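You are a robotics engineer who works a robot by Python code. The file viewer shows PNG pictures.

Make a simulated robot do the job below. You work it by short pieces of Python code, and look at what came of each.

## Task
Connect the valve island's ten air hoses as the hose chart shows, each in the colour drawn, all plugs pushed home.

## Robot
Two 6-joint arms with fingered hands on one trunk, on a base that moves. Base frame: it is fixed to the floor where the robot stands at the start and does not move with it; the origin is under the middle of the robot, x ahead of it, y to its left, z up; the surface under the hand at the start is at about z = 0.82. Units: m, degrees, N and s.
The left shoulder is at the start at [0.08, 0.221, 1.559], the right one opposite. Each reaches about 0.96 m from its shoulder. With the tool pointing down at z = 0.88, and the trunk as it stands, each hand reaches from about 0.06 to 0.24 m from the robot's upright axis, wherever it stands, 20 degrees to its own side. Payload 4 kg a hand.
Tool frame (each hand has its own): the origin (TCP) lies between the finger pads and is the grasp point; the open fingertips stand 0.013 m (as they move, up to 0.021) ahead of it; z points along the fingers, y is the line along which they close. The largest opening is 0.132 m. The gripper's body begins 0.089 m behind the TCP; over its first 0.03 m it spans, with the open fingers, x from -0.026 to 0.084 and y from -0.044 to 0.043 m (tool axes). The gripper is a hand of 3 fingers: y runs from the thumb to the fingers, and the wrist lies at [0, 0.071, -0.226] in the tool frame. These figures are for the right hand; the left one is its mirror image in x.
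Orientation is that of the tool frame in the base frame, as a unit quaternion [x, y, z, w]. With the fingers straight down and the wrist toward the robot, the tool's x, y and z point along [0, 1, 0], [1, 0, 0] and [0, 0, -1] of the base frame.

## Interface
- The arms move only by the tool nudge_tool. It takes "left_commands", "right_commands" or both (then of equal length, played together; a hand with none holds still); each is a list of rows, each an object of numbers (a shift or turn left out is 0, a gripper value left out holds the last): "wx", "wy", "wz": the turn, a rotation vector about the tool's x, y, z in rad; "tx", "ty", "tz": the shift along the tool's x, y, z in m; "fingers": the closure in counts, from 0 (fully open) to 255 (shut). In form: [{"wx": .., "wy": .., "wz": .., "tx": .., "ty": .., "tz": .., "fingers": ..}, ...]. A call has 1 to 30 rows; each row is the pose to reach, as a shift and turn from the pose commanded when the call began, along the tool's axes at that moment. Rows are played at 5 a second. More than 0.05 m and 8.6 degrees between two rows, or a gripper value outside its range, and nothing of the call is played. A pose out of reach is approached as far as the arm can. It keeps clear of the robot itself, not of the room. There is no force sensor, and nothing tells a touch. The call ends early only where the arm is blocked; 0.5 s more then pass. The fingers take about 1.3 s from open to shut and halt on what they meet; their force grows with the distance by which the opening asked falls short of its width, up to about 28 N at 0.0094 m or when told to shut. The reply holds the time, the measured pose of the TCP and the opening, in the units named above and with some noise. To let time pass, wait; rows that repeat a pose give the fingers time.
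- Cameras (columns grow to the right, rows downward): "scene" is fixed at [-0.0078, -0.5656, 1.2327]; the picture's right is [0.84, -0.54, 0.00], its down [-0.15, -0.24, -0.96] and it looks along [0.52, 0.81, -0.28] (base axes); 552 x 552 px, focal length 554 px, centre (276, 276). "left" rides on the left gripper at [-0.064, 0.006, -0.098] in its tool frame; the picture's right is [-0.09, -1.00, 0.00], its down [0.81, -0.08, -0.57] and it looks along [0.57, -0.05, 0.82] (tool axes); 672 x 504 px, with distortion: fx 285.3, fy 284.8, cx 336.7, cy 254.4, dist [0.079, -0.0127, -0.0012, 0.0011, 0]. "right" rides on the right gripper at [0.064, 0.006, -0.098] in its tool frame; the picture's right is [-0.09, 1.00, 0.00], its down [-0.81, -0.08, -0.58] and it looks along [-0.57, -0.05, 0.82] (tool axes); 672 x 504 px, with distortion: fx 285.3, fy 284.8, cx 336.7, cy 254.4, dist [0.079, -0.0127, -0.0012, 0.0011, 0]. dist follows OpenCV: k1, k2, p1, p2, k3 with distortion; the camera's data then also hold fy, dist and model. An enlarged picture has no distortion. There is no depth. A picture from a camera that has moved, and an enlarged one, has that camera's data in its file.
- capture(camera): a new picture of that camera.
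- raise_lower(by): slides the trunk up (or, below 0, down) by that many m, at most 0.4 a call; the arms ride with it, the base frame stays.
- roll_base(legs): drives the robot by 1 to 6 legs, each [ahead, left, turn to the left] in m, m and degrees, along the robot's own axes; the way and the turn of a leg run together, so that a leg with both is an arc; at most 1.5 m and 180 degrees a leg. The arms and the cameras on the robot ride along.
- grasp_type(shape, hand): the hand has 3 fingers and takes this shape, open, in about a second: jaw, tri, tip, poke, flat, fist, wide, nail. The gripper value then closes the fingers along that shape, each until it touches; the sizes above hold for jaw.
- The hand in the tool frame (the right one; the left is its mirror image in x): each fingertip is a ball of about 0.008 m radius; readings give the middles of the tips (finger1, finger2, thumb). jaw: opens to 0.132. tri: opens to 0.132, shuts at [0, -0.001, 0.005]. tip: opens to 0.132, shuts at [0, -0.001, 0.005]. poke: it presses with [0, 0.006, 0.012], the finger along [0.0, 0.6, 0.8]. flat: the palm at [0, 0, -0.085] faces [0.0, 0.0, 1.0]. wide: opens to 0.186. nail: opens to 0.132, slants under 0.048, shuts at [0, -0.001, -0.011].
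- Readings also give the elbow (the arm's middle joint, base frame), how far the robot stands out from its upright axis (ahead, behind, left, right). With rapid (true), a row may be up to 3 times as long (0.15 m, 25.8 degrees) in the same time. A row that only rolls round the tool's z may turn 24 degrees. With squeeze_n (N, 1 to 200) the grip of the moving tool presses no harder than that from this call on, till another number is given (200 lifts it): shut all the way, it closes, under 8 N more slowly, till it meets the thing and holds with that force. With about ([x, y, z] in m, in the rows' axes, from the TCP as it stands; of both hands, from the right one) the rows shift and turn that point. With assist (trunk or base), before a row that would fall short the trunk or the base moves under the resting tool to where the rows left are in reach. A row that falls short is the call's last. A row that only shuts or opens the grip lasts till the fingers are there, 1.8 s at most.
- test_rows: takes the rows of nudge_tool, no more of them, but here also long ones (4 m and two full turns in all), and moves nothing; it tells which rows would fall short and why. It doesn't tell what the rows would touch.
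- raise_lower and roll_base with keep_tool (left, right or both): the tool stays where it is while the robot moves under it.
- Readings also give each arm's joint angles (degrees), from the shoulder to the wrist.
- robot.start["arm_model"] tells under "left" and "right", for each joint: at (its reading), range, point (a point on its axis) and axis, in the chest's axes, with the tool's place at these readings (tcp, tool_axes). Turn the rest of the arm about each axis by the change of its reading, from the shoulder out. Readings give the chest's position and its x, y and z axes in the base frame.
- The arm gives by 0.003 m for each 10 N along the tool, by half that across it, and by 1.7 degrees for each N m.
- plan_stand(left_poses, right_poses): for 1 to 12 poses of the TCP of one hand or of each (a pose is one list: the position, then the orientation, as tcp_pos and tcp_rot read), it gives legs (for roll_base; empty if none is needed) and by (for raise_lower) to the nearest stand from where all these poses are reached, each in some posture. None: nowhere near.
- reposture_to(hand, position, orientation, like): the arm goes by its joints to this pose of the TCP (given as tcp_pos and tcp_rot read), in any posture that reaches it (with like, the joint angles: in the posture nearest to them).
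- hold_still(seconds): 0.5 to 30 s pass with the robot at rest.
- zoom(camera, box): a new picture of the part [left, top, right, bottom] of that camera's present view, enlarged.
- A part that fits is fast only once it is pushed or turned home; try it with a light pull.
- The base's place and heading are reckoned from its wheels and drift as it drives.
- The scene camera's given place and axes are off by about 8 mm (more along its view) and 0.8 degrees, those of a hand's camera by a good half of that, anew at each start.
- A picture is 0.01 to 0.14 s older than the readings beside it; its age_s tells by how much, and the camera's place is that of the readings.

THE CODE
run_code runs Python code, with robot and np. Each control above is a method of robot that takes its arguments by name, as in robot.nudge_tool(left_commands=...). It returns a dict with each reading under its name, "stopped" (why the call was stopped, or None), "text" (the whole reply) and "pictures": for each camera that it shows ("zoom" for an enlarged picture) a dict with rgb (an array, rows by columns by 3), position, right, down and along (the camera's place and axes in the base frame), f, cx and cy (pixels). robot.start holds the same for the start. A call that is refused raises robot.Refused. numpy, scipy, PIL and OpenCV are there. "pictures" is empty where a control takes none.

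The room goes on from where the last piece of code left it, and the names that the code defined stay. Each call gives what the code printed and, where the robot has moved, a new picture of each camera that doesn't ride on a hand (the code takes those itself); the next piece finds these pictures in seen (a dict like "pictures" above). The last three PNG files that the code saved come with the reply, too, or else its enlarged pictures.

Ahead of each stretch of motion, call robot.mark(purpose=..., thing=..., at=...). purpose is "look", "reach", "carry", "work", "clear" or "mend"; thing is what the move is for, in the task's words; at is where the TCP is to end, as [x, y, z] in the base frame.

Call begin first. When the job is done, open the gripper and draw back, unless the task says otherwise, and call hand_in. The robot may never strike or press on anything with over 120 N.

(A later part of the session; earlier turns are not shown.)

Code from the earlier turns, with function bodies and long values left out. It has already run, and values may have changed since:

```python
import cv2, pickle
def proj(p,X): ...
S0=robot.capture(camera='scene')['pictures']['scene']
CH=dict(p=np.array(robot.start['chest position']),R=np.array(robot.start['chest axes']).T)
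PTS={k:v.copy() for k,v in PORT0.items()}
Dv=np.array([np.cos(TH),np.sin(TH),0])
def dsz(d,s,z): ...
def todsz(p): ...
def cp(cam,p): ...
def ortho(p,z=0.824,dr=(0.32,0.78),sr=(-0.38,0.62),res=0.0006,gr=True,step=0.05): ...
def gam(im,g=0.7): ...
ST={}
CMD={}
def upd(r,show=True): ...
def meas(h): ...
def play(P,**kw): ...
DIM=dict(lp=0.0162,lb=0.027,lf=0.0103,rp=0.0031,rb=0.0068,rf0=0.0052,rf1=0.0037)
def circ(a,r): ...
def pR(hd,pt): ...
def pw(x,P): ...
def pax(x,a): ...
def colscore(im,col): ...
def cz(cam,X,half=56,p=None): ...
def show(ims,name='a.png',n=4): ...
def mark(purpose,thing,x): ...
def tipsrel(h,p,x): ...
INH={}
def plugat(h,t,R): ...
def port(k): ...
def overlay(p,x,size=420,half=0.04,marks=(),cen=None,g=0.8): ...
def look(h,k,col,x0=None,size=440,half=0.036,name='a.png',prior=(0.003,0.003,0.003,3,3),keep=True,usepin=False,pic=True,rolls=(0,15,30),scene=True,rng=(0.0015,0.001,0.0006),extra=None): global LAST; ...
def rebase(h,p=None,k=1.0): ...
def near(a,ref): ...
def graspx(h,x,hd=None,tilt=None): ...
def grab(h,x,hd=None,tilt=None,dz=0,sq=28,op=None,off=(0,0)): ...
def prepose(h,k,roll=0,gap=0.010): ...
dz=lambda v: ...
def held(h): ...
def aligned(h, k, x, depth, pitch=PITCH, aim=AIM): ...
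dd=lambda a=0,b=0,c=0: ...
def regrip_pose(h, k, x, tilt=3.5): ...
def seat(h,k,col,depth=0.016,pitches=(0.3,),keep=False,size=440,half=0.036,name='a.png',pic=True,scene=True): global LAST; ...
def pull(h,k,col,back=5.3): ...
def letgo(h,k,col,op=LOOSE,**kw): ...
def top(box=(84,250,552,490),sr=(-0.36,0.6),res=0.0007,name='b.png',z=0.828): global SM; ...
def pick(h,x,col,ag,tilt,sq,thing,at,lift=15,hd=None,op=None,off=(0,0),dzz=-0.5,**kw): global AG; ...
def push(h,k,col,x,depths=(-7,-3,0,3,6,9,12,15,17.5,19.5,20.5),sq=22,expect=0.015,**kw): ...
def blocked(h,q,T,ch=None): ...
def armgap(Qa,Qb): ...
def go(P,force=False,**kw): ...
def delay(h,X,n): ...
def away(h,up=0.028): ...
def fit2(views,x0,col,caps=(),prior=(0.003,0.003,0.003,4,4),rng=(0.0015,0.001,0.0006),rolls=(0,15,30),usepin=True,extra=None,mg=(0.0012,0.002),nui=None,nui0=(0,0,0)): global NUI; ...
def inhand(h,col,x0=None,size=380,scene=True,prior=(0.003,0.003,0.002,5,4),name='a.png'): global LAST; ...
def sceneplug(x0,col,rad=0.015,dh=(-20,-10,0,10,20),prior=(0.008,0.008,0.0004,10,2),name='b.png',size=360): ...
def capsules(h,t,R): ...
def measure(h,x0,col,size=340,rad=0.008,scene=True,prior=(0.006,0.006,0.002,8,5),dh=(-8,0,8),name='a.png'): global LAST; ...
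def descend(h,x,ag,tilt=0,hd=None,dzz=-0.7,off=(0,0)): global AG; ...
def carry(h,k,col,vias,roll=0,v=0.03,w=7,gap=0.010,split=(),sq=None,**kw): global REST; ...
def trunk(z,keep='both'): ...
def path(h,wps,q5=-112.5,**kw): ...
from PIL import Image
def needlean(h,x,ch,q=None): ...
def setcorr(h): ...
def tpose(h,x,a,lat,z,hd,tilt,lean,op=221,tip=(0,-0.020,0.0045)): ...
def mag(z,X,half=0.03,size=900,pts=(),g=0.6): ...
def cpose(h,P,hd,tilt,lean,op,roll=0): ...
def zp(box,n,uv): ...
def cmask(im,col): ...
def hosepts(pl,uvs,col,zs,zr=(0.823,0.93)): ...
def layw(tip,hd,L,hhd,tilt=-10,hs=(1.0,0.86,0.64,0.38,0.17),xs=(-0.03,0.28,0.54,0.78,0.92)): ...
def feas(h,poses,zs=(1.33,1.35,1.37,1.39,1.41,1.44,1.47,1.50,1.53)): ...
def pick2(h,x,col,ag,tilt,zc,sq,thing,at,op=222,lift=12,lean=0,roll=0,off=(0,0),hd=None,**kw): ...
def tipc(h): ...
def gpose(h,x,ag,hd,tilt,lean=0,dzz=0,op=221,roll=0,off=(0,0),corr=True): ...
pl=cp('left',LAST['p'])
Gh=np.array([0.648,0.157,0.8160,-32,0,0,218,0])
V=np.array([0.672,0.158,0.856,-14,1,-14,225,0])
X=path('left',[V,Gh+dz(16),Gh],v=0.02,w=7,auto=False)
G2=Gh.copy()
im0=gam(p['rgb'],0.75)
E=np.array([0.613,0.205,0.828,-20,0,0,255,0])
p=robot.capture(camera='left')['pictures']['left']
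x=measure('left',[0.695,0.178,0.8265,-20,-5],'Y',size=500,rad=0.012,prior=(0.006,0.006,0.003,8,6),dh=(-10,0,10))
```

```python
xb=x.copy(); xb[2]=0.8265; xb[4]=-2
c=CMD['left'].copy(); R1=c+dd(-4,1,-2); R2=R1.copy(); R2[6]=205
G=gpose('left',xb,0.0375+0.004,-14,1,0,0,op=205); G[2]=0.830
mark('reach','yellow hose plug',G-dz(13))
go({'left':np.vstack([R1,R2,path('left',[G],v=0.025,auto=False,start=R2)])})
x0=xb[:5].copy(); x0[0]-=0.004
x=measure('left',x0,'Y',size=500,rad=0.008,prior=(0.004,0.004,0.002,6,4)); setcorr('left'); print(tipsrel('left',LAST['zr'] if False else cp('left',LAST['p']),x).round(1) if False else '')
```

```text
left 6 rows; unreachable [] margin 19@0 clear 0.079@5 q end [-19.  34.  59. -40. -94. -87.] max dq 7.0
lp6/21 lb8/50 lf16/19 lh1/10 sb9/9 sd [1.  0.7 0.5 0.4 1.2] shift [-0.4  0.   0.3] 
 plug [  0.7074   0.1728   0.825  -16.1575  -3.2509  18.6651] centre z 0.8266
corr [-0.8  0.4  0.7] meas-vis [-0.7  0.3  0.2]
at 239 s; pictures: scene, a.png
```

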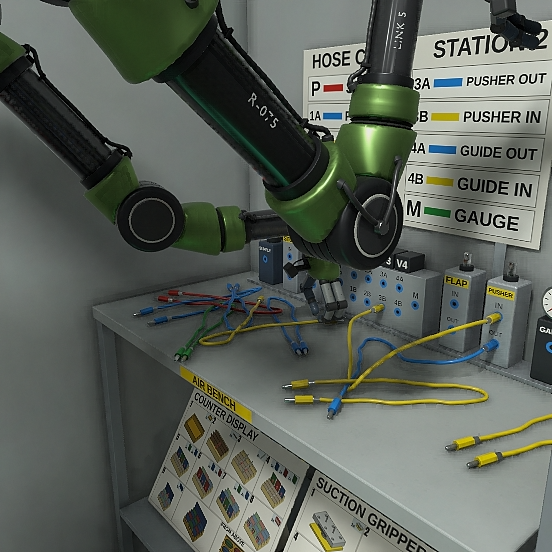

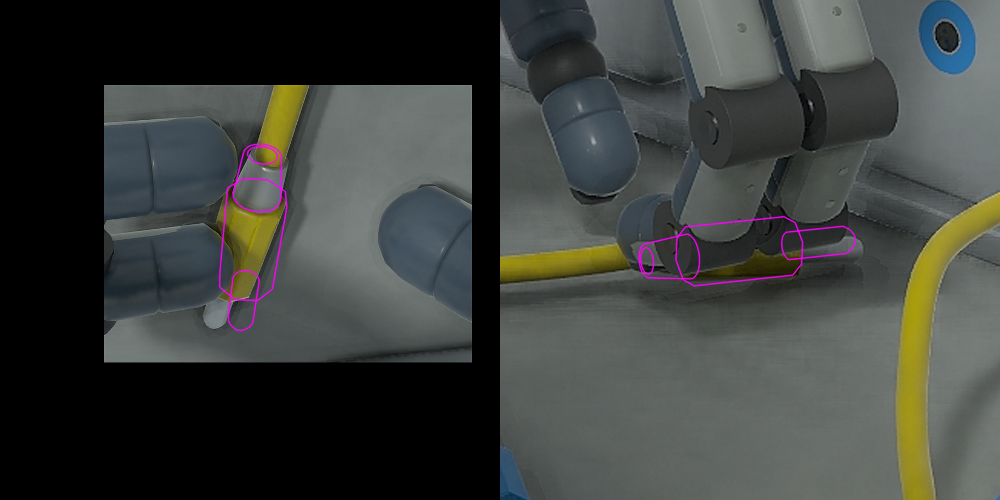

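```python
x=measure('left',[0.705,0.165,0.8265,-25,-2],'Y',size=600,rad=0.004,prior=(0.004,0.004,0.0012,6,3),dh=(-4,0,4)); setcorr('left')
```

```text
lp14/14 lb43/44 lf19/19 lh11/11 sp3/5 sb9/10 sd [0.7 0.6 0.3 0.3 0.5] shift [-0.7  0.4  0.3] 
 plug [  0.704    0.167    0.8261 -25.3272  -3.4948  33.4177] centre z 0.8279
corr [-0.6  0.1  0.8] meas-vis [-0.5 -0.1  0.3]
at 239 s; pictures: a.png
```

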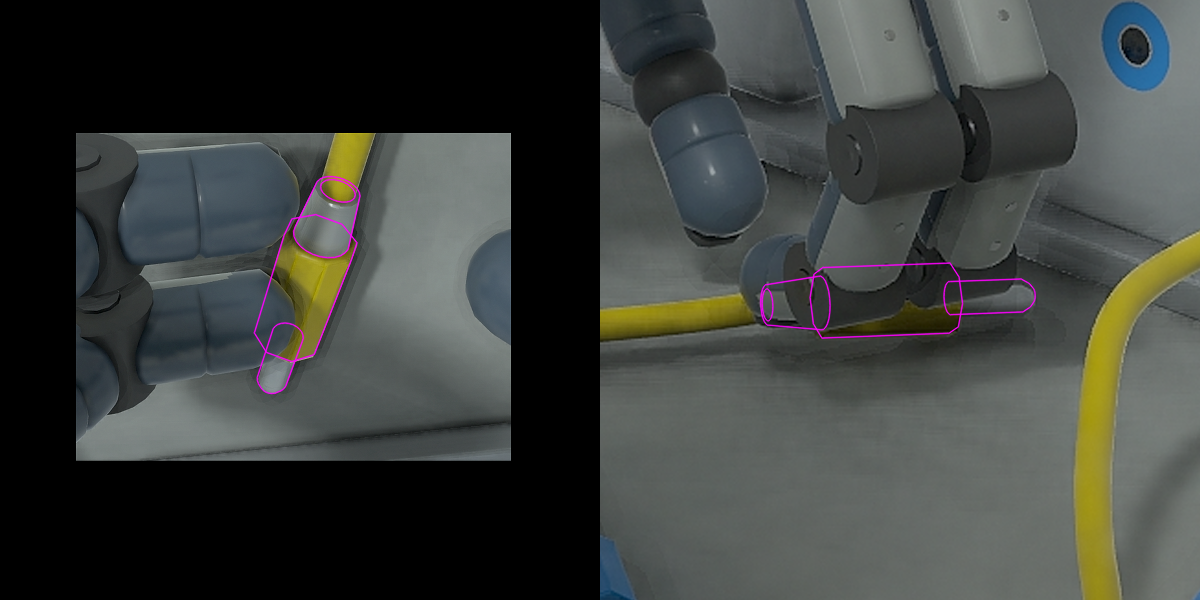

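```python
def pickn(h,x,col,thing,at,ag=0.038,tilt=0,z=0.8165,sq=10,op=214,lift=14,hd=None,off=(0,0),lean=0,roll=0,up=11,**kw):
    hd=near(x[3],CMD[h][3]) if hd is None else hd
    G=gpose(h,x,ag,hd,tilt,lean,0,op=op,off=off,roll=roll)
    if z is not None: G[2]=z
    U=G+dz(up); U[6]=min(op,208); X=path(h,[U,G],v=0.016,w=6,auto=False); X[:,6]=np.minimum(X[:,6].clip(0,op)+50*(1+np.arange(len(X))),U[6]); X[-1,6]=op; G2=G.copy(); G2[6]=255
    go({h:np.vstack([X,G2])},squeeze_n=sq); print('pressed mm',((todsz(meas(h)[0])-G[:3])*1000).round(1),ST[h+'_fingertips'])
    mark('carry',thing,at); c=CMD[h].copy()
    play({h:np.array([c+dz(2),c+dz(7),c+dz(lift)])}); print(ST[h+'_fingertips'],ST[h+'_gripper_width']); assert held(h)
    x0=np.array(x[:5]); x0[2]+=lift/1000-0.001
    return inhand(h,col,x0,**kw)
xb=x.copy()
x=pickn('left',xb,'Y','yellow hose plug to 2B',port('2B')-[0.03,0,0],up=12.5,size=560)
```

```text
left 6 rows; unreachable [] margin 22@0 clear 0.080@0 q end [-20.  33.  57. -40. -87. -94.] max dq 4.0
pressed mm [1.3 0.2 1.1] [[-0.0124, 0.0107, -0.0098], [0.0125, 0.013, -0.0095], [0.0001, -0.0138, -0.0121]]
[[-0.0127, 0.011, -0.0117], [0.012, 0.0114, -0.0115], [0.0001, -0.0135, -0.0134]] 0.0089
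lp20/20 lb35/36 lf17/17 lh10/10 sd [1.1 0.7 0.9 0.3 0.7] shift [ 0.2 -0.5 -0.1]
in hand: tip [36.3 -2.1 -9.2] dir [ 0.998 -0.033  0.051]
tips [[49.5, -11.4, -0.0], [24.8, -12.6, 1.0], [36.0, 12.6, 2.4]] roll -8.0
at 242 s; pictures: scene, a.png
```

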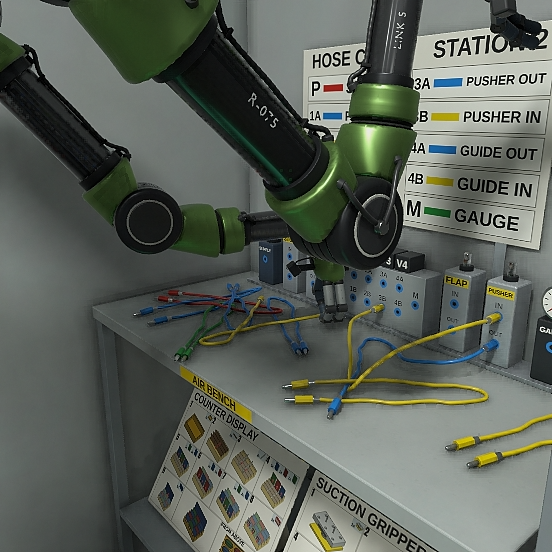

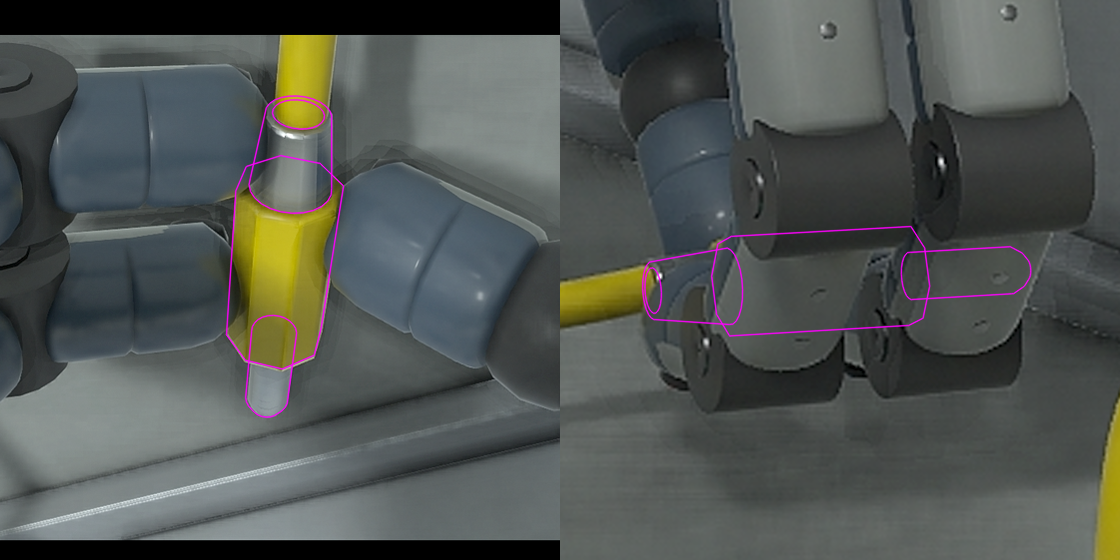

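```python
PITCH=0.4; INH['left']=(np.array([0.0368,-0.0021,-0.0096]),INH['left'][1])
V=np.array([0.672,0.170,0.850,-16,2,-16,255,0])
x=carry('left','2B','Y',[V],roll=25,v=0.022,w=7,size=560); print((INH['left'][0]*1000).round(1),INH['left'][1].round(3))
```

```text
left 7 rows; unreachable [] margin 19@6 clear 0.051@6 q end [-15.  37.  59. -15. -96. -76.] max dq 6.0
[[-0.0127, 0.011, -0.0117], [0.012, 0.0114, -0.0115], [0.0001, -0.0135, -0.0134]]
ring 91 [-1.1 -1.5 -1.1] lp19/20 lb35/35 lf14/15 lh8/9 sd [0.9 0.2 0.6 0.4 0.7] 
 tip-port [-8.8 -3.  -2.4] hd,pitch,roll [-0.5  0.5  8.4] | vs model [ 0.  -0.8 -0.9 -0.5  0.4] | tool-cmd [ 1.1 -2.1 -1. ] [-0.07 -0.25  0.04] lean -3.4
[36.8 -1.7 -8.5] [ 0.999 -0.023  0.048]
at 244 s; pictures: scene, a.png
```

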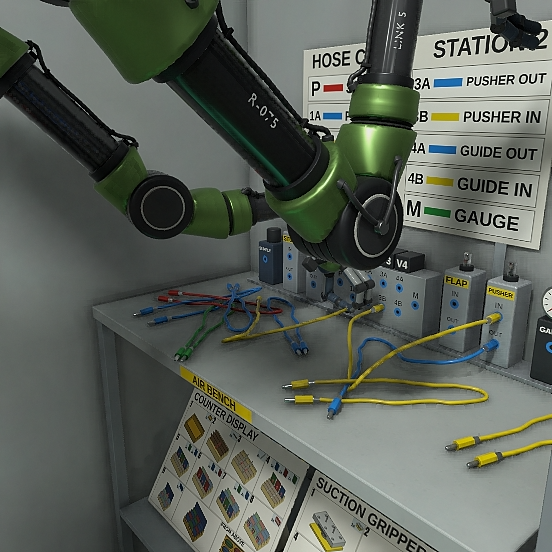

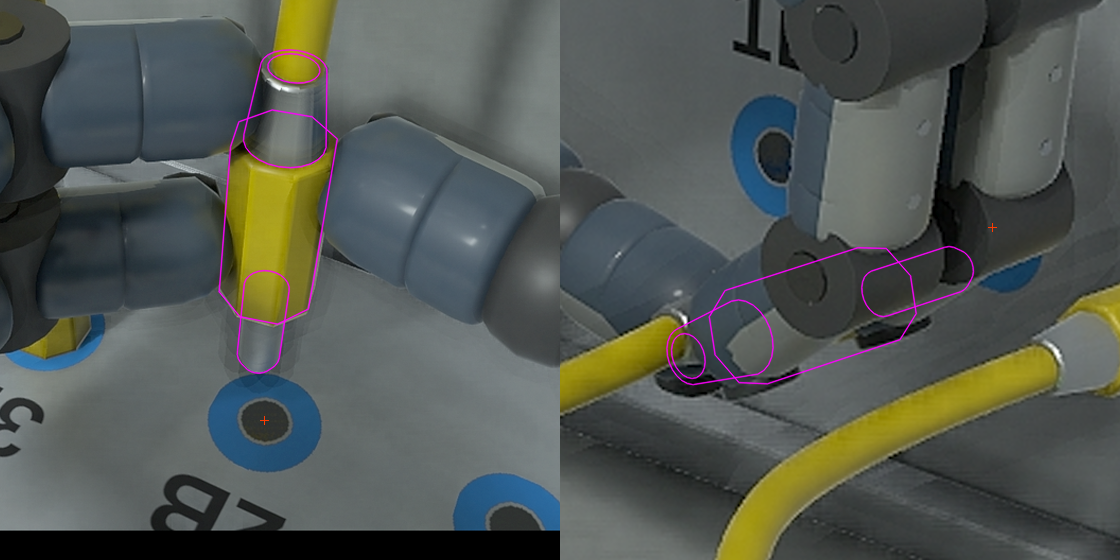

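```python
zs=LAST['zs']; T3=dsz(*(port('3B')+[0.016-0.0517,0,0])); Tm=dsz(*pax(x,0.0517))
show([mag(zs,Tm,half=0.012,size=560,pts=[(Tm,0.0035)]),mag(zs,T3,half=0.012,size=560,pts=[(T3,0.0035)])],'a.png')
```

```text
at 244 s; pictures: a.png
```

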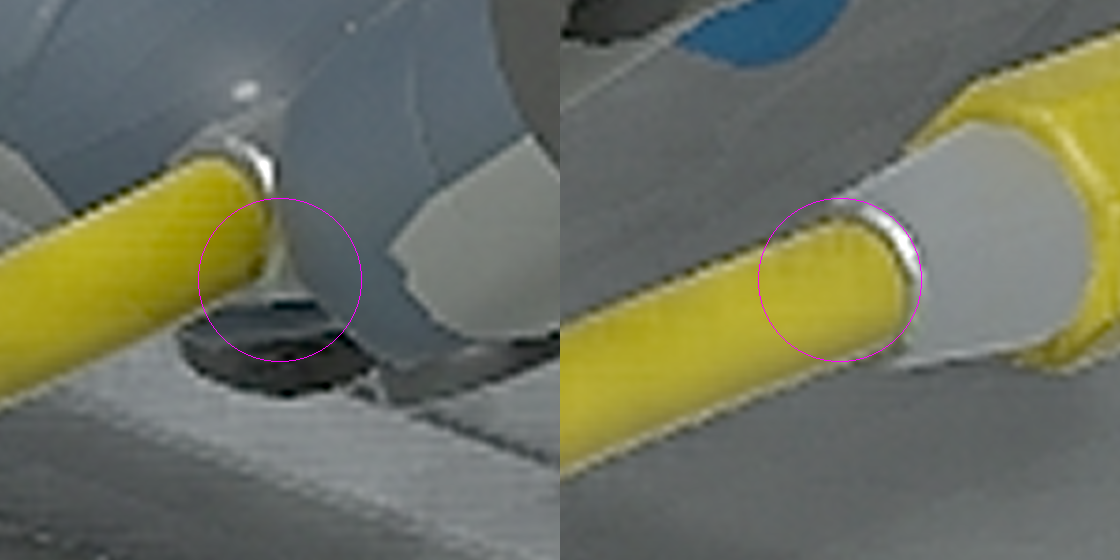

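```python
from scipy.signal import fftconvolve
from scipy.ndimage import binary_dilation
def tailuv(zs,x,col,rng=0.0055):
    L=DIM['lp']+DIM['lb']+DIM['lf']; sc=colscore(zs['rgb'],col); H_,W_=sc.shape
    def hull(a0,a1,r):
        U=proj(zs,pw(x,np.vstack([circ(a0,r),circ(a1,r)]))); m=np.zeros((H_,W_),np.uint8); cv2.fillConvexPoly(m,cv2.convexHull(np.round((U-0.5)*16).astype(np.int32)),1,shift=4); return m>0
    pos=hull(L,L+0.004,DIM['rh']); neg=hull(L-0.0015,L+0.003,DIM['rh']+0.0013)&~hull(L,L+0.012,DIM['rh'])
    K=pos/pos.sum()-1.0*neg/neg.sum(); C=fftconvolve(sc,K[::-1,::-1],mode='full'); u0=proj(zs,dsz(*pax(x,L)))[0]
    mm=np.linalg.norm(dsz(*x[:3])-zs['position'])/zs['f']; n=int(rng/mm); S=C[H_-1-n:H_+n,W_-1-n:W_+n]; j=np.unravel_index(S.argmax(),S.shape)
    w_=np.clip(S-(S.max()-0.03),0,None); g=np.mgrid[-n:n+1,-n:n+1]; sh=np.array([(w_*g[1]).sum(),(w_*g[0]).sum()])/w_.sum()
    return u0+sh,sh*mm*1000,S.max()
print(DIM)
print(tailuv(zs,np.r_[port('3B')+[0.016,0,0],0,0,0],'Y')[1:], tailuv(zs,x,'Y')[1:])
for k,c_ in (('PUSH_IN','Y'),('PUSH_OUT','B')):
    z_=cz('scene',PTS[k]-0.03*Dv,half=46,p=S0); print(k,tailuv(z_,np.r_[port(k)+[0.016,0,0],0,0,0],c_)[1:])
t,R=LAST['t'],LAST['R']
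Image.fromarray(mag(zs,t+R@[0,0,-0.011],half=0.045,size=800,pts=[(t+R@np.array(f),0.008) for f in ST['left_fingertips']])).save('a.png')
```

```text
{'lp': 0.0162, 'lb': 0.0252, 'lf': 0.0103, 'rp': 0.00305, 'rb': 0.0065, 'rf0': 0.0049, 'rf1': 0.0037, 'rh': 0.0029}
(array([0.9238, 0.334 ]), np.float64(0.845153112637117)) (array([-2.1893, -2.29  ]), np.float64(0.8439464072901375))
PUSH_IN (array([-0.4075, -0.8031]), np.float64(0.7928716964353107))
PUSH_OUT (array([-0.4522,  1.0028]), np.float64(0.8940397670222596))
at 249 s; pictures: a.png
```

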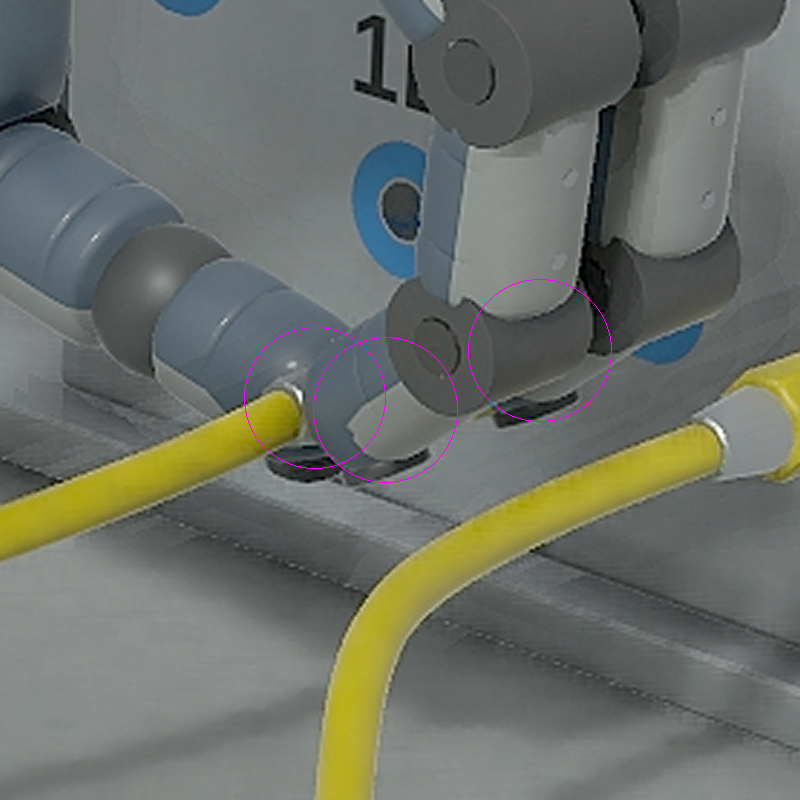

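```python
def tailfit(h,k,col,x,keep=True,prior=(0.004,0.004,0.004,2,1.2),extra=None,usepin=True,size=500,name='a.png',pic=True):
    zr,zs,t,R=LAST['zr'],LAST['zs'],LAST['t'],LAST['R']; uv,sh,q=tailuv(zs,x,col); mm=np.linalg.norm(dsz(*x[:3])-zs['position'])/zs['f']
    if q<0.55: print('tail not seen',q); return x
    ex=lambda y:np.r_[(proj(zs,dsz(*pax(y,0.0517)))[0]-uv)*mm/0.0004,extra(y) if extra else []]
    x0=np.array(x[:5]); x0[3:5]=x[3:5]
    x2,info=fit2([zr],x0,col,capsules(h,t,R),prior=prior,usepin=usepin,rolls=(x[5],x[5]+15,x[5]+30),extra=ex)
    e=dsz(*pax(x2,0.037))-dsz(*pax(x,0.037))
    if keep: INH[h]=(R.T@(dsz(*x2[:3])-t),R.T@pR(x2[3],x2[4])[:,0])
    print('tail',sh.round(1),round(q,2),info,'\n TIP-port',((x2[:3]-port(k))*1000).round(1),'hd,pitch,roll',x2[3:].round(1),'in hand',(INH[h][0]*1000).round(1))
    if pic: show([overlay(v,x2,size,0.036,[PTS[k]],LAST['cen']) for v in (zr,zs)],name)
    LAST['x']=x2; return x2
x=look('left','2B','Y',usepin=True,prior=(0.002,0.002,0.002,2,2),rolls=(22,7,37),pic=False)
x=tailfit('left','2B','Y',x,size=560)
```

```text
ring 90 [-1.1 -1.5 -1.1] lp20/20 lb34/35 lf14/15 lh7/9 sd [0.9 0.2 0.6 0.4 0.7] 
 tip-port [-8.3 -3.4 -3.1] hd,pitch,roll [-1.   0.8  9.4] | vs model [ 0.6 -0.5 -0.5 -0.4  0.2] | tool-cmd [ 1.  -2.1 -1.1] [-0.12 -0.25  0.06] lean -3.4
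tail [-2.5 -2.9] 0.85 lp21/21 lb35/36 lf18/19 lh3/11 sd [0.3 0.2 0.3 0.3 0.3] 
 TIP-port [-10.8  -2.9  -1.5] hd,pitch,roll [-1.6 -0.6  8. ] in hand [34.9 -1.3 -9.6]
at 254 s; pictures: a.png
```

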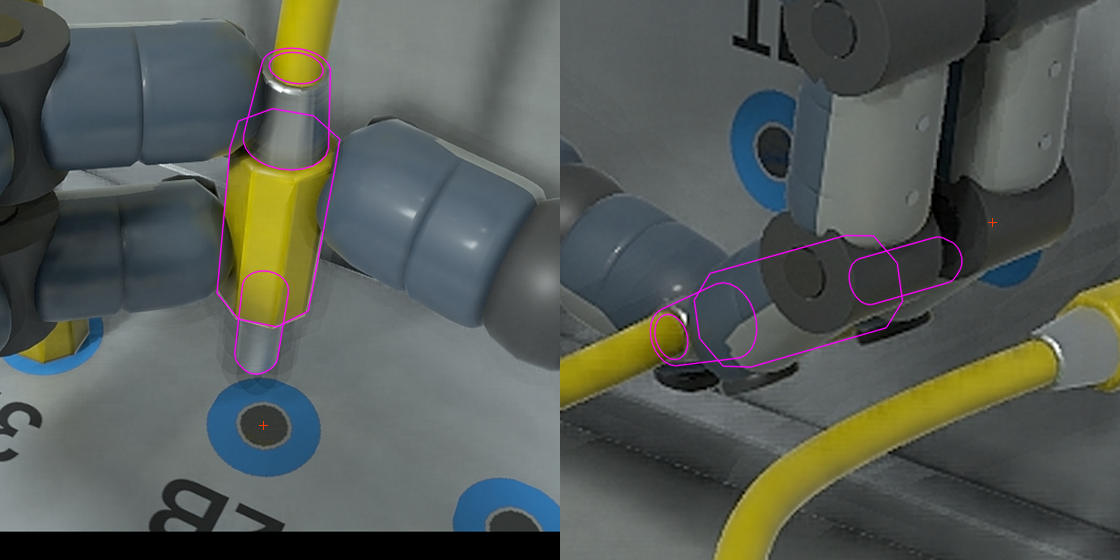

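```python
y=aligned('left','2B',x,0,aim=np.array([0,0,-0.0002])); mark('work','yellow hose plug into 2B',y+dd(16))
play({'left':np.array([y+dd(v) for v in (-7,-3,0,2,4)])}); print(ST['left_fingertips'])
x=look('left','2B','Y',usepin=True,prior=(0.002,0.002,0.002,2,2),rolls=(22,7,37),pic=False)
x=tailfit('left','2B','Y',x,size=560)
```

```text
[[-0.0127, 0.011, -0.0117], [0.012, 0.0114, -0.0115], [0.0001, -0.0135, -0.0134]]
ring 71 [-0.5 -2.   0.1] lp18/18 lb34/36 lf17/19 lh6/10 sh3/3 sd [0.3 0.2 0.3 0.3 0.3] 
 tip-port [2.9 0.  0.4] hd,pitch,roll [-0.8  0.2 12.4] | vs model [ 0.4 -1.  -0.9 -0.7 -0.4] | tool-cmd [-0.5 -1.   0.2] [-0.28 -0.08  0.17] lean -3.5
tail [ 0.5 -0. ] 0.85 lp19/19 lb34/35 lf13/19 lh10/10 sd [0.3 0.2 0.3 0.3 0.3] 
 TIP-port [ 3.3 -0.3  0.1] hd,pitch,roll [-1.1  0.2 54.2] in hand [35.6 -0.6 -7.9]
at 256 s; pictures: scene, a.png
```

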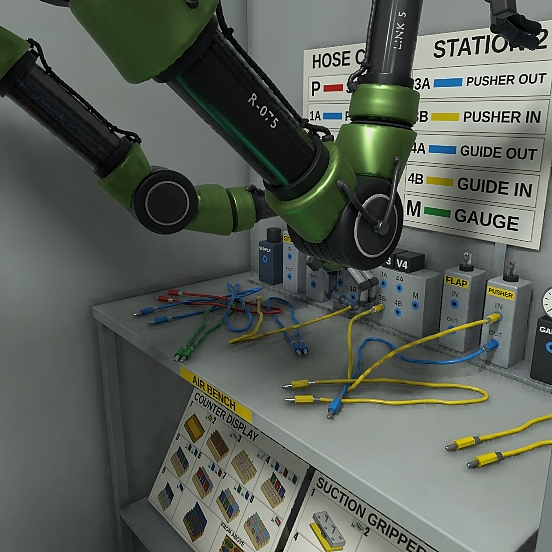

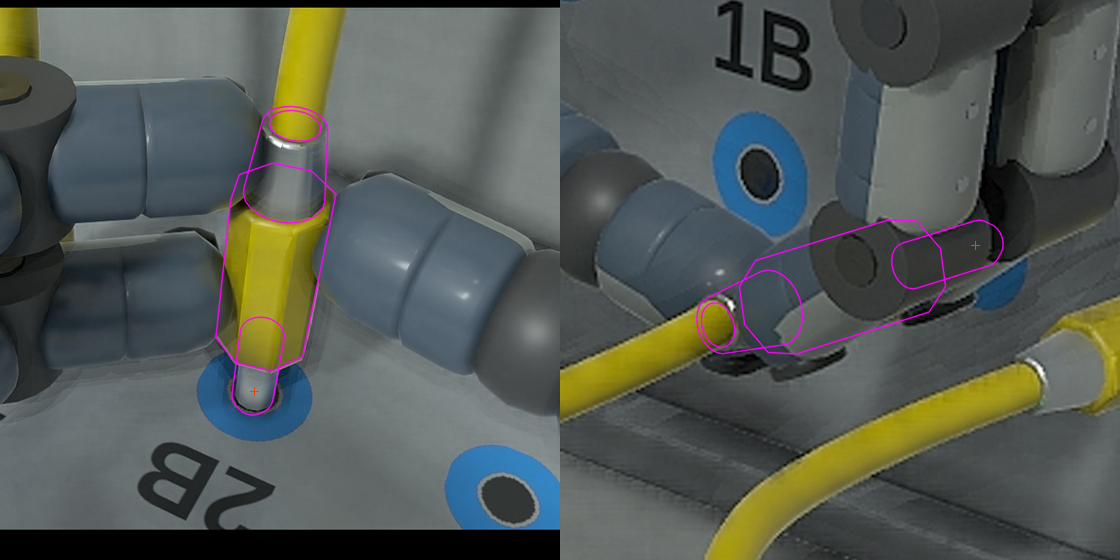

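```python
y2=y.copy(); y2[3]+=0.8
play({'left':np.array([y2+dd(v) for v in (5,8,11,14,17,19.5,21.3)])},squeeze_n=24); print(ST['left_fingertips'])
x=seat('left','2B','Y',0.0155,pitches=(0.3,-1.5),size=560)
```

```text
[[-0.012, 0.0096, -0.0111], [0.012, 0.0114, -0.0115], [-0.0003, -0.0113, -0.0142]]
ring 46 [-1.3 -3.1 -0.4] lb29/29 lf6/12 lh11/11 sh3/3 sd [0.2 0.2 0.3 0.4 0.4] 
 DEPTH 14.8 [-0.3  0.1] hd,pitch [-0.6  0.8] | tool-cmd [-5.3 -1.4 -0.5] [-0.12 -0.07  0.33] lean -2.1
at 262 s; pictures: scene, a.png
```

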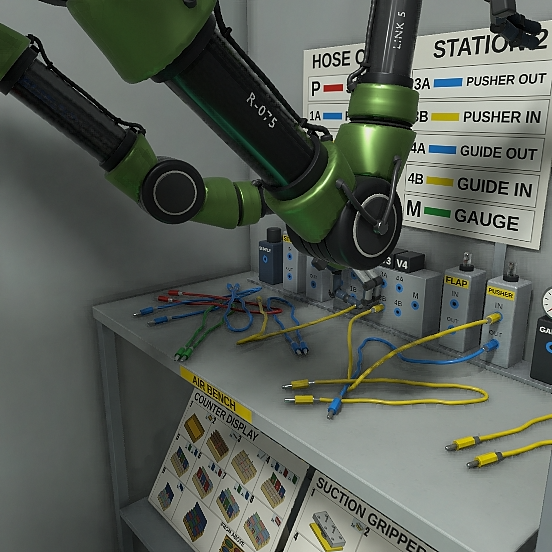

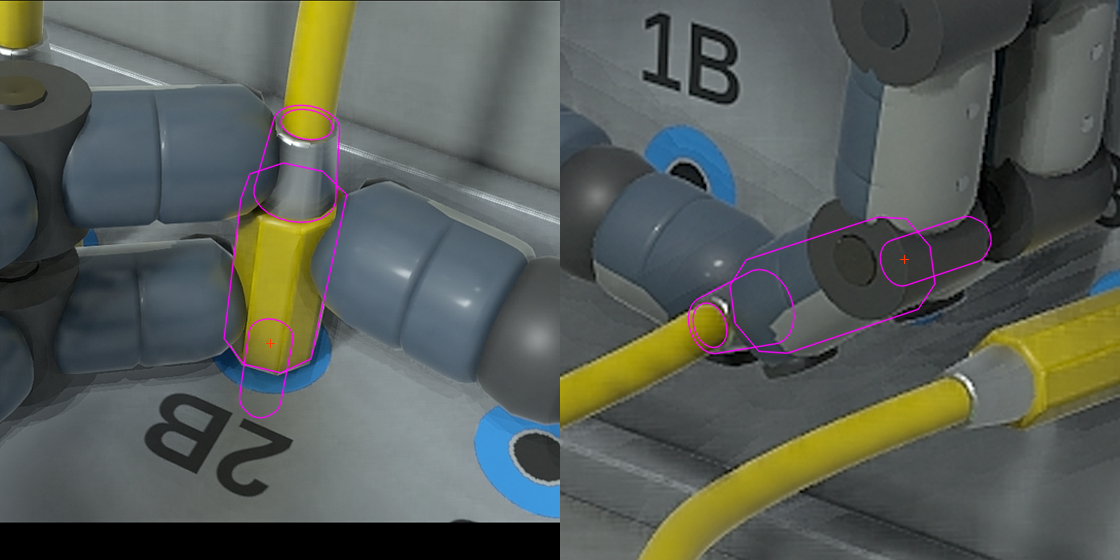

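```python
c=CMD['left'].copy(); r0=c+dd(-5.0); r1=r0.copy(); r1[6]=227; r2=r1+dd(-4.2,0,0); r3=r2.copy(); r3[6]=255
play({'left':np.array([r0,r1,r2,r3])},squeeze_n=26); print(ST['left_fingertips'])
play({'left':np.array([r3+dd(v) for v in (2.5,4.5,6.3)])}); print(ST['left_fingertips'])
x=seat('left','2B','Y',0.016,pitches=(0.3,),size=560,keep=True); print((INH['left'][0]*1000).round(1))
```

```text
[[-0.012, 0.0096, -0.0111], [0.012, 0.0114, -0.0115], [0.0003, -0.0104, -0.0132]]
[[-0.012, 0.0096, -0.0111], [0.012, 0.0114, -0.0115], [0.0005, -0.0105, -0.0143]]
ring 51 [-0.9 -1.9 -0.5] lb31/34 lf11/13 lh8/9 sd [0.5 0.3 0.3 0.5 0.7] 
 DEPTH 16.2 [-0.2 -0.1] hd,pitch [-0.7  0. ] | tool-cmd [-5.3 -1.1 -0.9] [-0.14 -0.22  0.22] lean -1.8
[39.   0.1 -8.3]
at 265 s; pictures: scene, a.png
```

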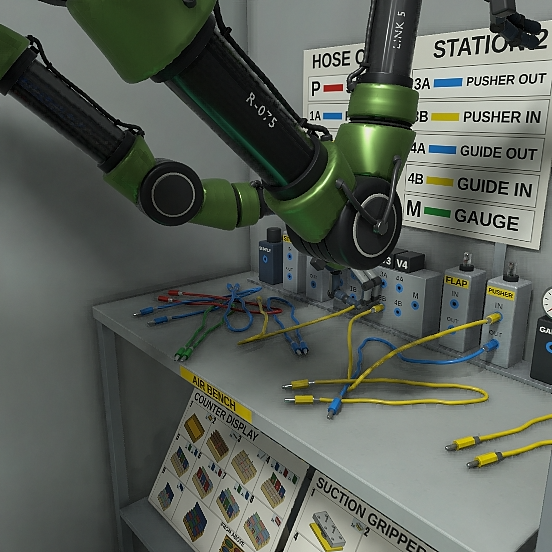

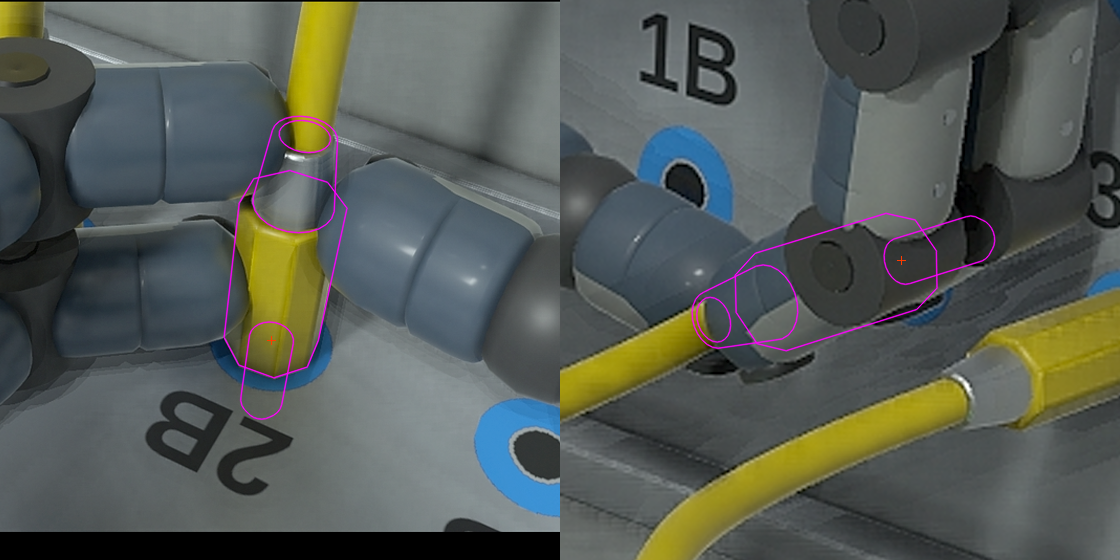

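```python
dp=pull('left','2B','Y',6.6); print('after pull',dp)
assert dp>15.3
x=letgo('left','2B','Y',op=222,size=400)
xa=sceneplug([0.668,0.392,0.8255,20,-13],'Y',rad=0.012,prior=(0.008,0.008,0.0006,12,5),size=500)
top(sr=(0.0,0.6),name='c.png')
```

```text
ring 51 [-0.6 -2.3  0. ] lb31/34 lf10/12 lh8/9 sd [0.5 0.3 0.3 0.5 0.6] 
 DEPTH 16.2 [-0.2 -0.2] hd,pitch [-0.5 -0.5] | tool-cmd [ 0.5 -1.1 -0.2] [ 0.07 -0.02  0.14] lean -4.0
after pull 16.229025051998637
ring 62 [-0.7 -1.5 -0.4] lb43/72 lf23/23 lh7/11 sh10/10 sd [0.2 0.3 0.3 0.4 0.4] 
 DEPTH 16.4 [ 0.  -0.5] hd,pitch [ 0.1 -0.7] | tool-cmd [ 0.3 -1.1 -0.1] [ 0.06 -0.07  0.2 ] lean -3.6
[  0.6602   0.3836   0.8261  40.3451 -11.6966  22.3765] sb15/48 sf3/29 sh3/9 sd [1.1 1.5 0.7 0.7 1. ]
at 267 s; pictures: scene, a.png, b.png, c.png
```

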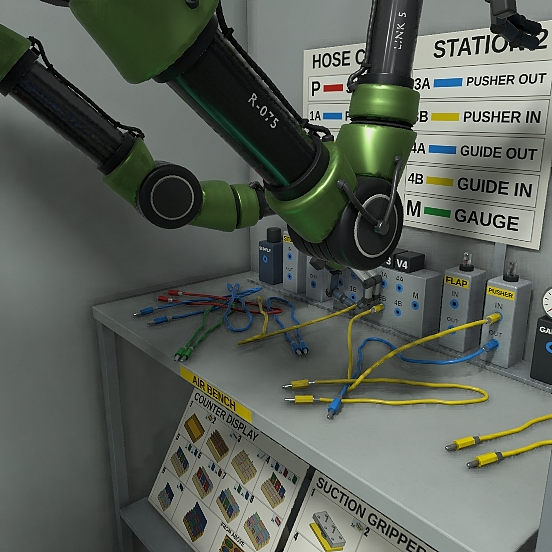

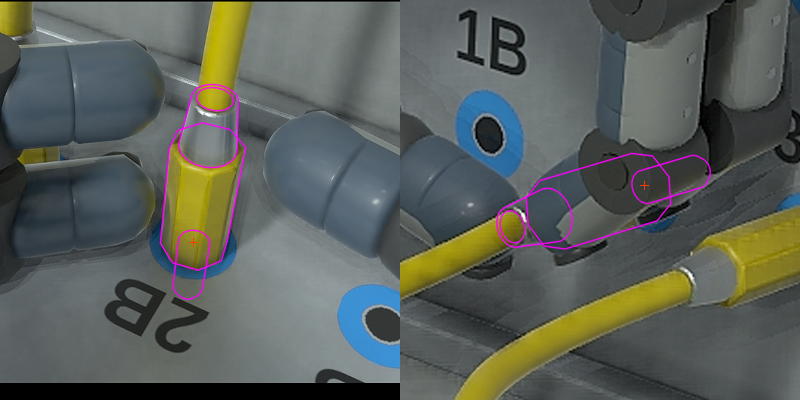

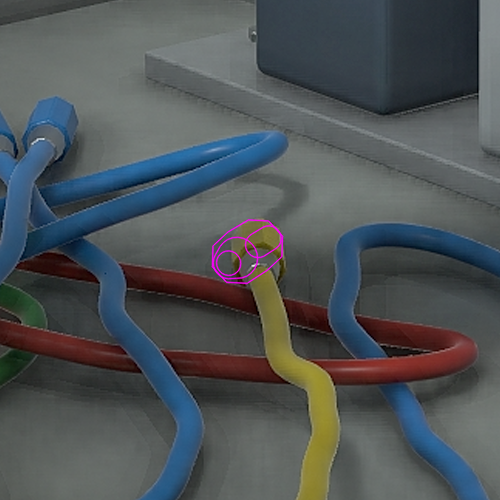

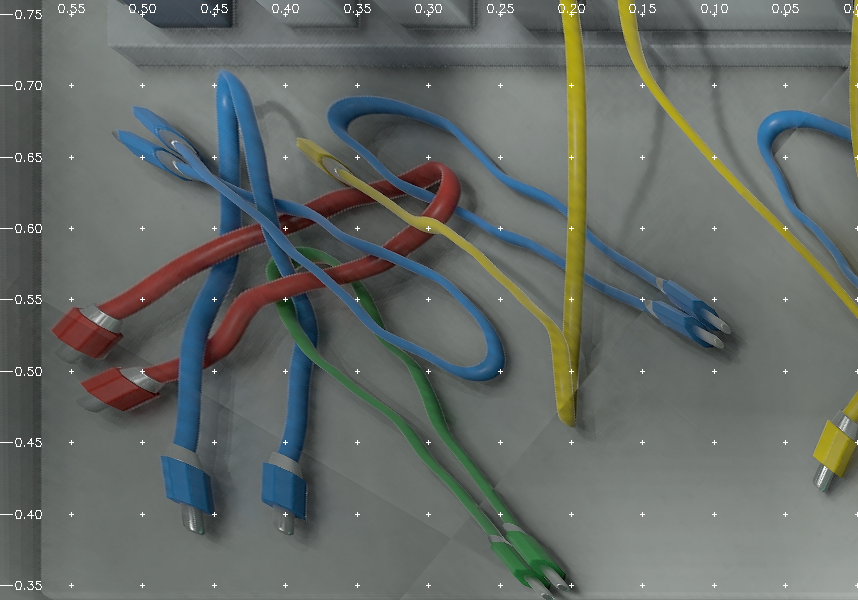

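```python
A=away('left',0.026); A[0]-=0.006
go({'left':path('left',[A],v=0.02,auto=False)})
xa=np.array([0.662,0.386,0.8255,47,-12]); Ha=gpose('left',xa,0.062,42,-4,0,0,op=200,corr=False); Ha[2]=0.868
mark('reach','yellow hose plug',Ha-dz(40)); trunk(1.465,keep=None) if False else None
z0=CH['p'][2]; upd(robot.raise_lower(by=float(1.465-z0)))
for h in CMD: CMD[h][2]+=CH['p'][2]-z0
print(CH['p'][2],[((todsz(meas(h)[0])-CMD[h][:3])*1000).round(1) for h in CMD])
X=path('left',[np.array([0.645,0.25,0.925,22,0,-8,205,0]),Ha],v=0.04,w=8); print(X[:,7].round(0)); go({'left':X})
x=measure('left',xa,'Y',size=500,rad=0.012,prior=(0.008,0.008,0.002,10,6),dh=(-10,0,10)); setcorr('left')
pl=cp('left',LAST['p'])
Image.fromarray(ortho(pl,z=0.832,dr=(0.55,0.70),sr=(0.25,0.45),res=0.00022,step=0.01)).save('b.png')
```

```text
left 2 rows; unreachable [] margin 17@1 clear 0.043@0 q end [-14.  36.  65. -16. -98. -76.] max dq 6.0
1.4642 [array([-0.7,  0.2,  0.4]), array([1.3, 1.2, 3.1])]
[0. 0. 0. 0. 0. 0. 0. 0.]
left 8 rows; unreachable [] margin 3@5 clear 0.043@7 q end [  -2.   37.   44.  -27. -111.  -50.] max dq 7.0
lp22/22 lb70/74 lf20/20 lh10/10 sb32/50 sf19/30 sh8/10 sd [0.6 0.8 0.3 0.2 0.3] shift [-0.6 -0.6 -0.1] 
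 plug [ 0.6625  0.3926  0.8257 52.9173 -5.1138 16.827 ] centre z 0.8283
corr [-1.5 -0.5  0.1] meas-vis [-1.2  0.7  0.9]
at 272 s; pictures: scene, a.png, b.png
```

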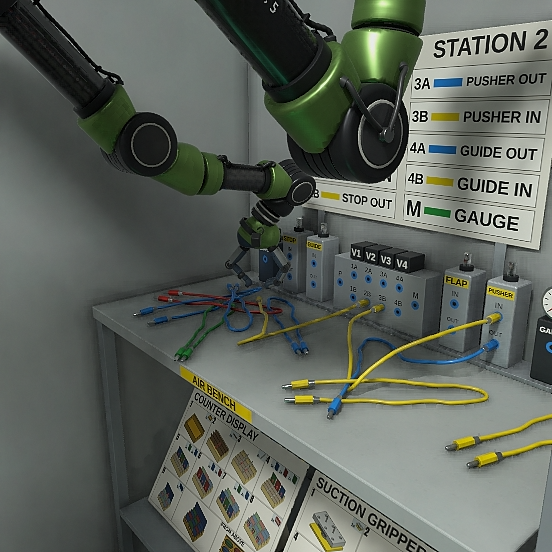

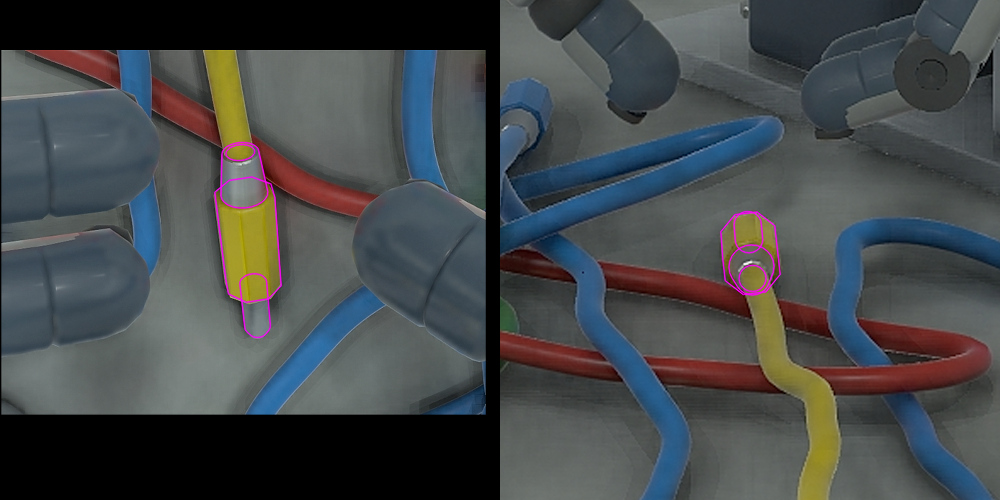

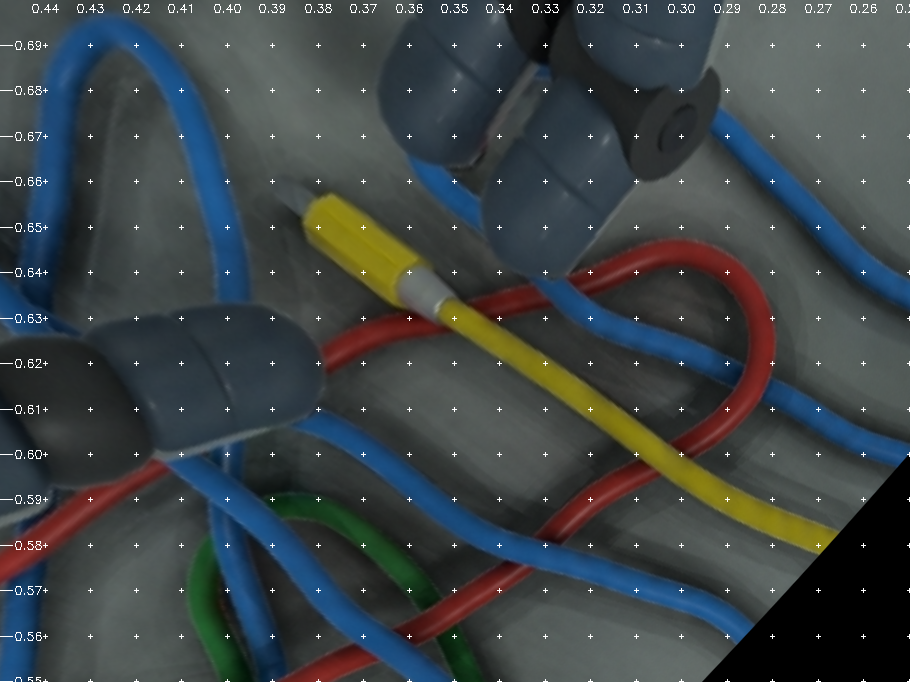

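```python
xa=x.copy()
uvs=[proj(pl,dsz(d_,s_,0.832))[0] for d_,s_ in ((0.626,0.342),(0.618,0.329),(0.610,0.318),(0.601,0.305))]
o=hosepts(pl,uvs,'Y',cz('scene',dsz(0.61,0.32,0.834),half=46,p=S0),zr=(0.823,0.85))
```

```text
(np.int64(338), np.int64(221)) [([0.6272, 0.343, 0.828], 'dia 6.1'), ([0.6217, 0.3365, 0.847], 'dia 5.3')]
(np.int64(334), np.int64(197)) [([0.6207, 0.3328, 0.8235], 'dia 7.0'), ([0.6195, 0.3315, 0.8285], 'dia 6.8'), ([0.6191, 0.3311, 0.83], 'dia 6.7')]
(np.int64(329), np.int64(164)) [([0.6104, 0.3181, 0.826], 'dia 6.5'), ([0.6103, 0.318, 0.827], 'dia 6.4'), ([0.6097, 0.3175, 0.83], 'dia 6.3'), ([0.6093, 0.317, 0.8325], 'dia 6.2')]
(np.int64(326), np.int64(131)) [([0.6006, 0.3059, 0.8325], 'dia 6.7'), ([0.6002, 0.3056, 0.8355], 'dia 6.6'), ([0.6, 0.3054, 0.838], 'dia 6.5')]
at 272 s; pictures: 822_zoom.png
```

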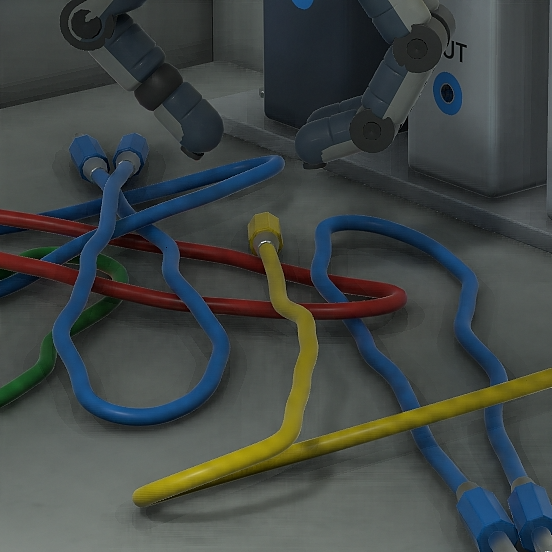

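```python
xh=np.array([0.6122,0.3222,0.8325,54,-4])
G=gpose('left',xh,0.0,54,-3,0,0,op=226,roll=-4); print(G.round(4)); U=G+dz(16); U[6]=222
X=path('left',[U,G],v=0.016,auto=False); X[:,6]=np.maximum(X[:,6],220); G2=G.copy(); G2[6]=255
mark('reach','yellow hose, just behind its plug',G)
go({'left':np.vstack([X,G2])},squeeze_n=10); print('pressed',((todsz(meas('left')[0])-G[:3])*1000).round(1),ST['left_fingertips'],ST['left_gripper_width'])
p=robot.capture(camera='left')['pictures']['left']; im0=gam(p['rgb'],0.75)
mark('carry','yellow hose plug to STOP OUT',port('STOP_OUT')-[0.09,0,0])
L1=G2+dd(-1,-1,5); L1[3]=50; L2=G2+dd(-1,4,22); L2[3]=38; L2[4]=0
go({'left':path('left',[L1,L2],v=0.012,w=5,auto=False)}); print(ST['left_fingertips'],ST['left_gripper_width'])
p=robot.capture(camera='left')['pictures']['left']; show([im0,gam(p['rgb'],0.75)],'b.png')
```

```text
[  0.6119   0.32     0.8208  54.      -3.      -4.     226.       0.    ]
left 7 rows; unreachable [] margin 4@1 clear 0.046@0 q end [  -2.   36.   37.  -18. -105.  -35.] max dq 6.0
pressed [ 1.1 -0.1  2.7] [[-0.0113, 0.008, -0.009], [0.013, 0.0108, -0.0109], [-0.0004, -0.0089, -0.0113]] 0.0
left 5 rows; unreachable [] margin 9@2 clear 0.061@0 q end [  -4.   30.   52.  -27. -106.  -50.] max dq 5.0
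[[-0.0113, 0.008, -0.009], [0.0119, 0.0092, -0.0112], [-0.0002, -0.008, -0.011]] 0.0
at 277 s; pictures: scene, b.png
```

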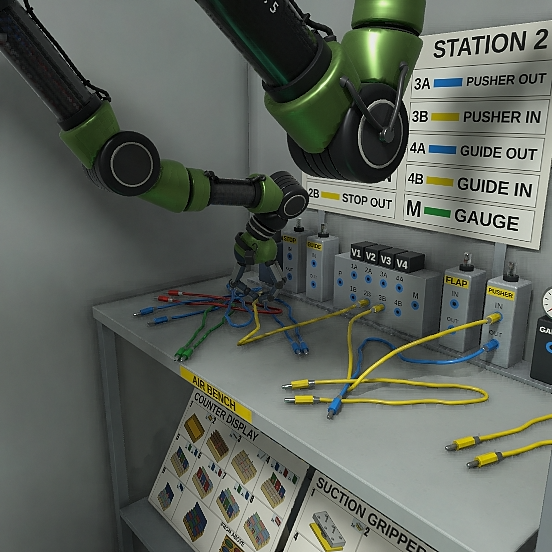

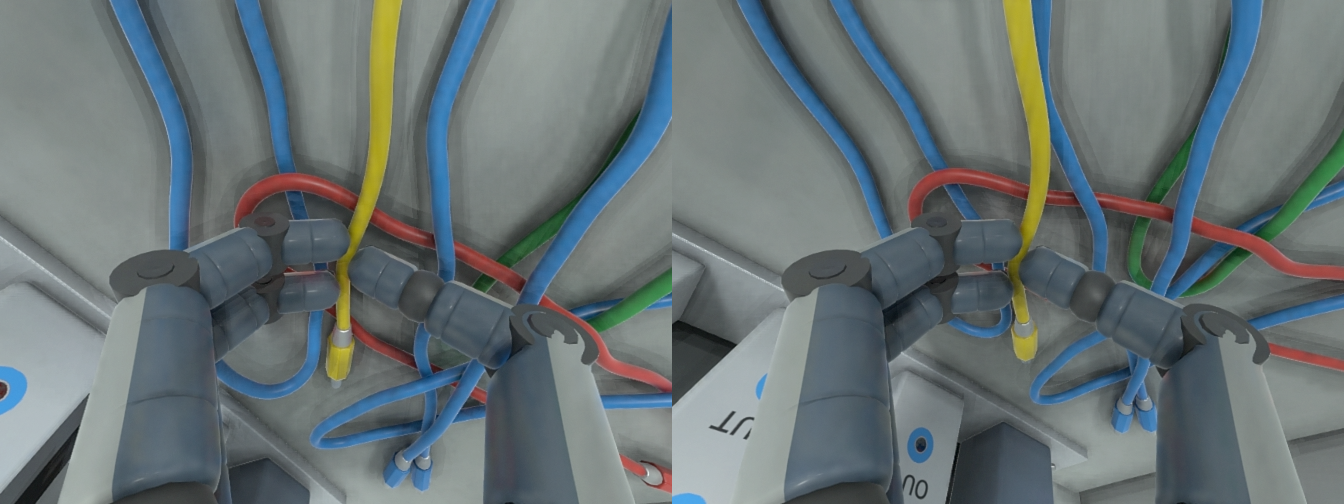

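```python
t,R=meas('left'); d0=np.array([np.cos(0.2),np.sin(-0.2),0.2]); d0/=np.linalg.norm(d0)
INH['left']=(np.array([0.034,-0.004,-0.006])+0.0517*d0,d0); x0=plugat('left',t,R); print(x0.round(3))
x=measure('left',x0,'Y',size=560,rad=0.01,prior=(0.006,0.006,0.006,8,8),dh=(-8,0,8))
```

```text
[  0.667   0.388   0.838  48.881 -12.105]
lp9/10 lb58/64 lf30/30 lh12/12 sb5/14 sf4/9 sh2/3 sd [0.8 1.  0.4 0.2 0.3] shift [ 0.6 -0.8  0.8] 
 plug [  0.6673   0.3876   0.8349  47.0401 -14.2117  35.0993] centre z 0.842
at 277 s; pictures: a.png
```

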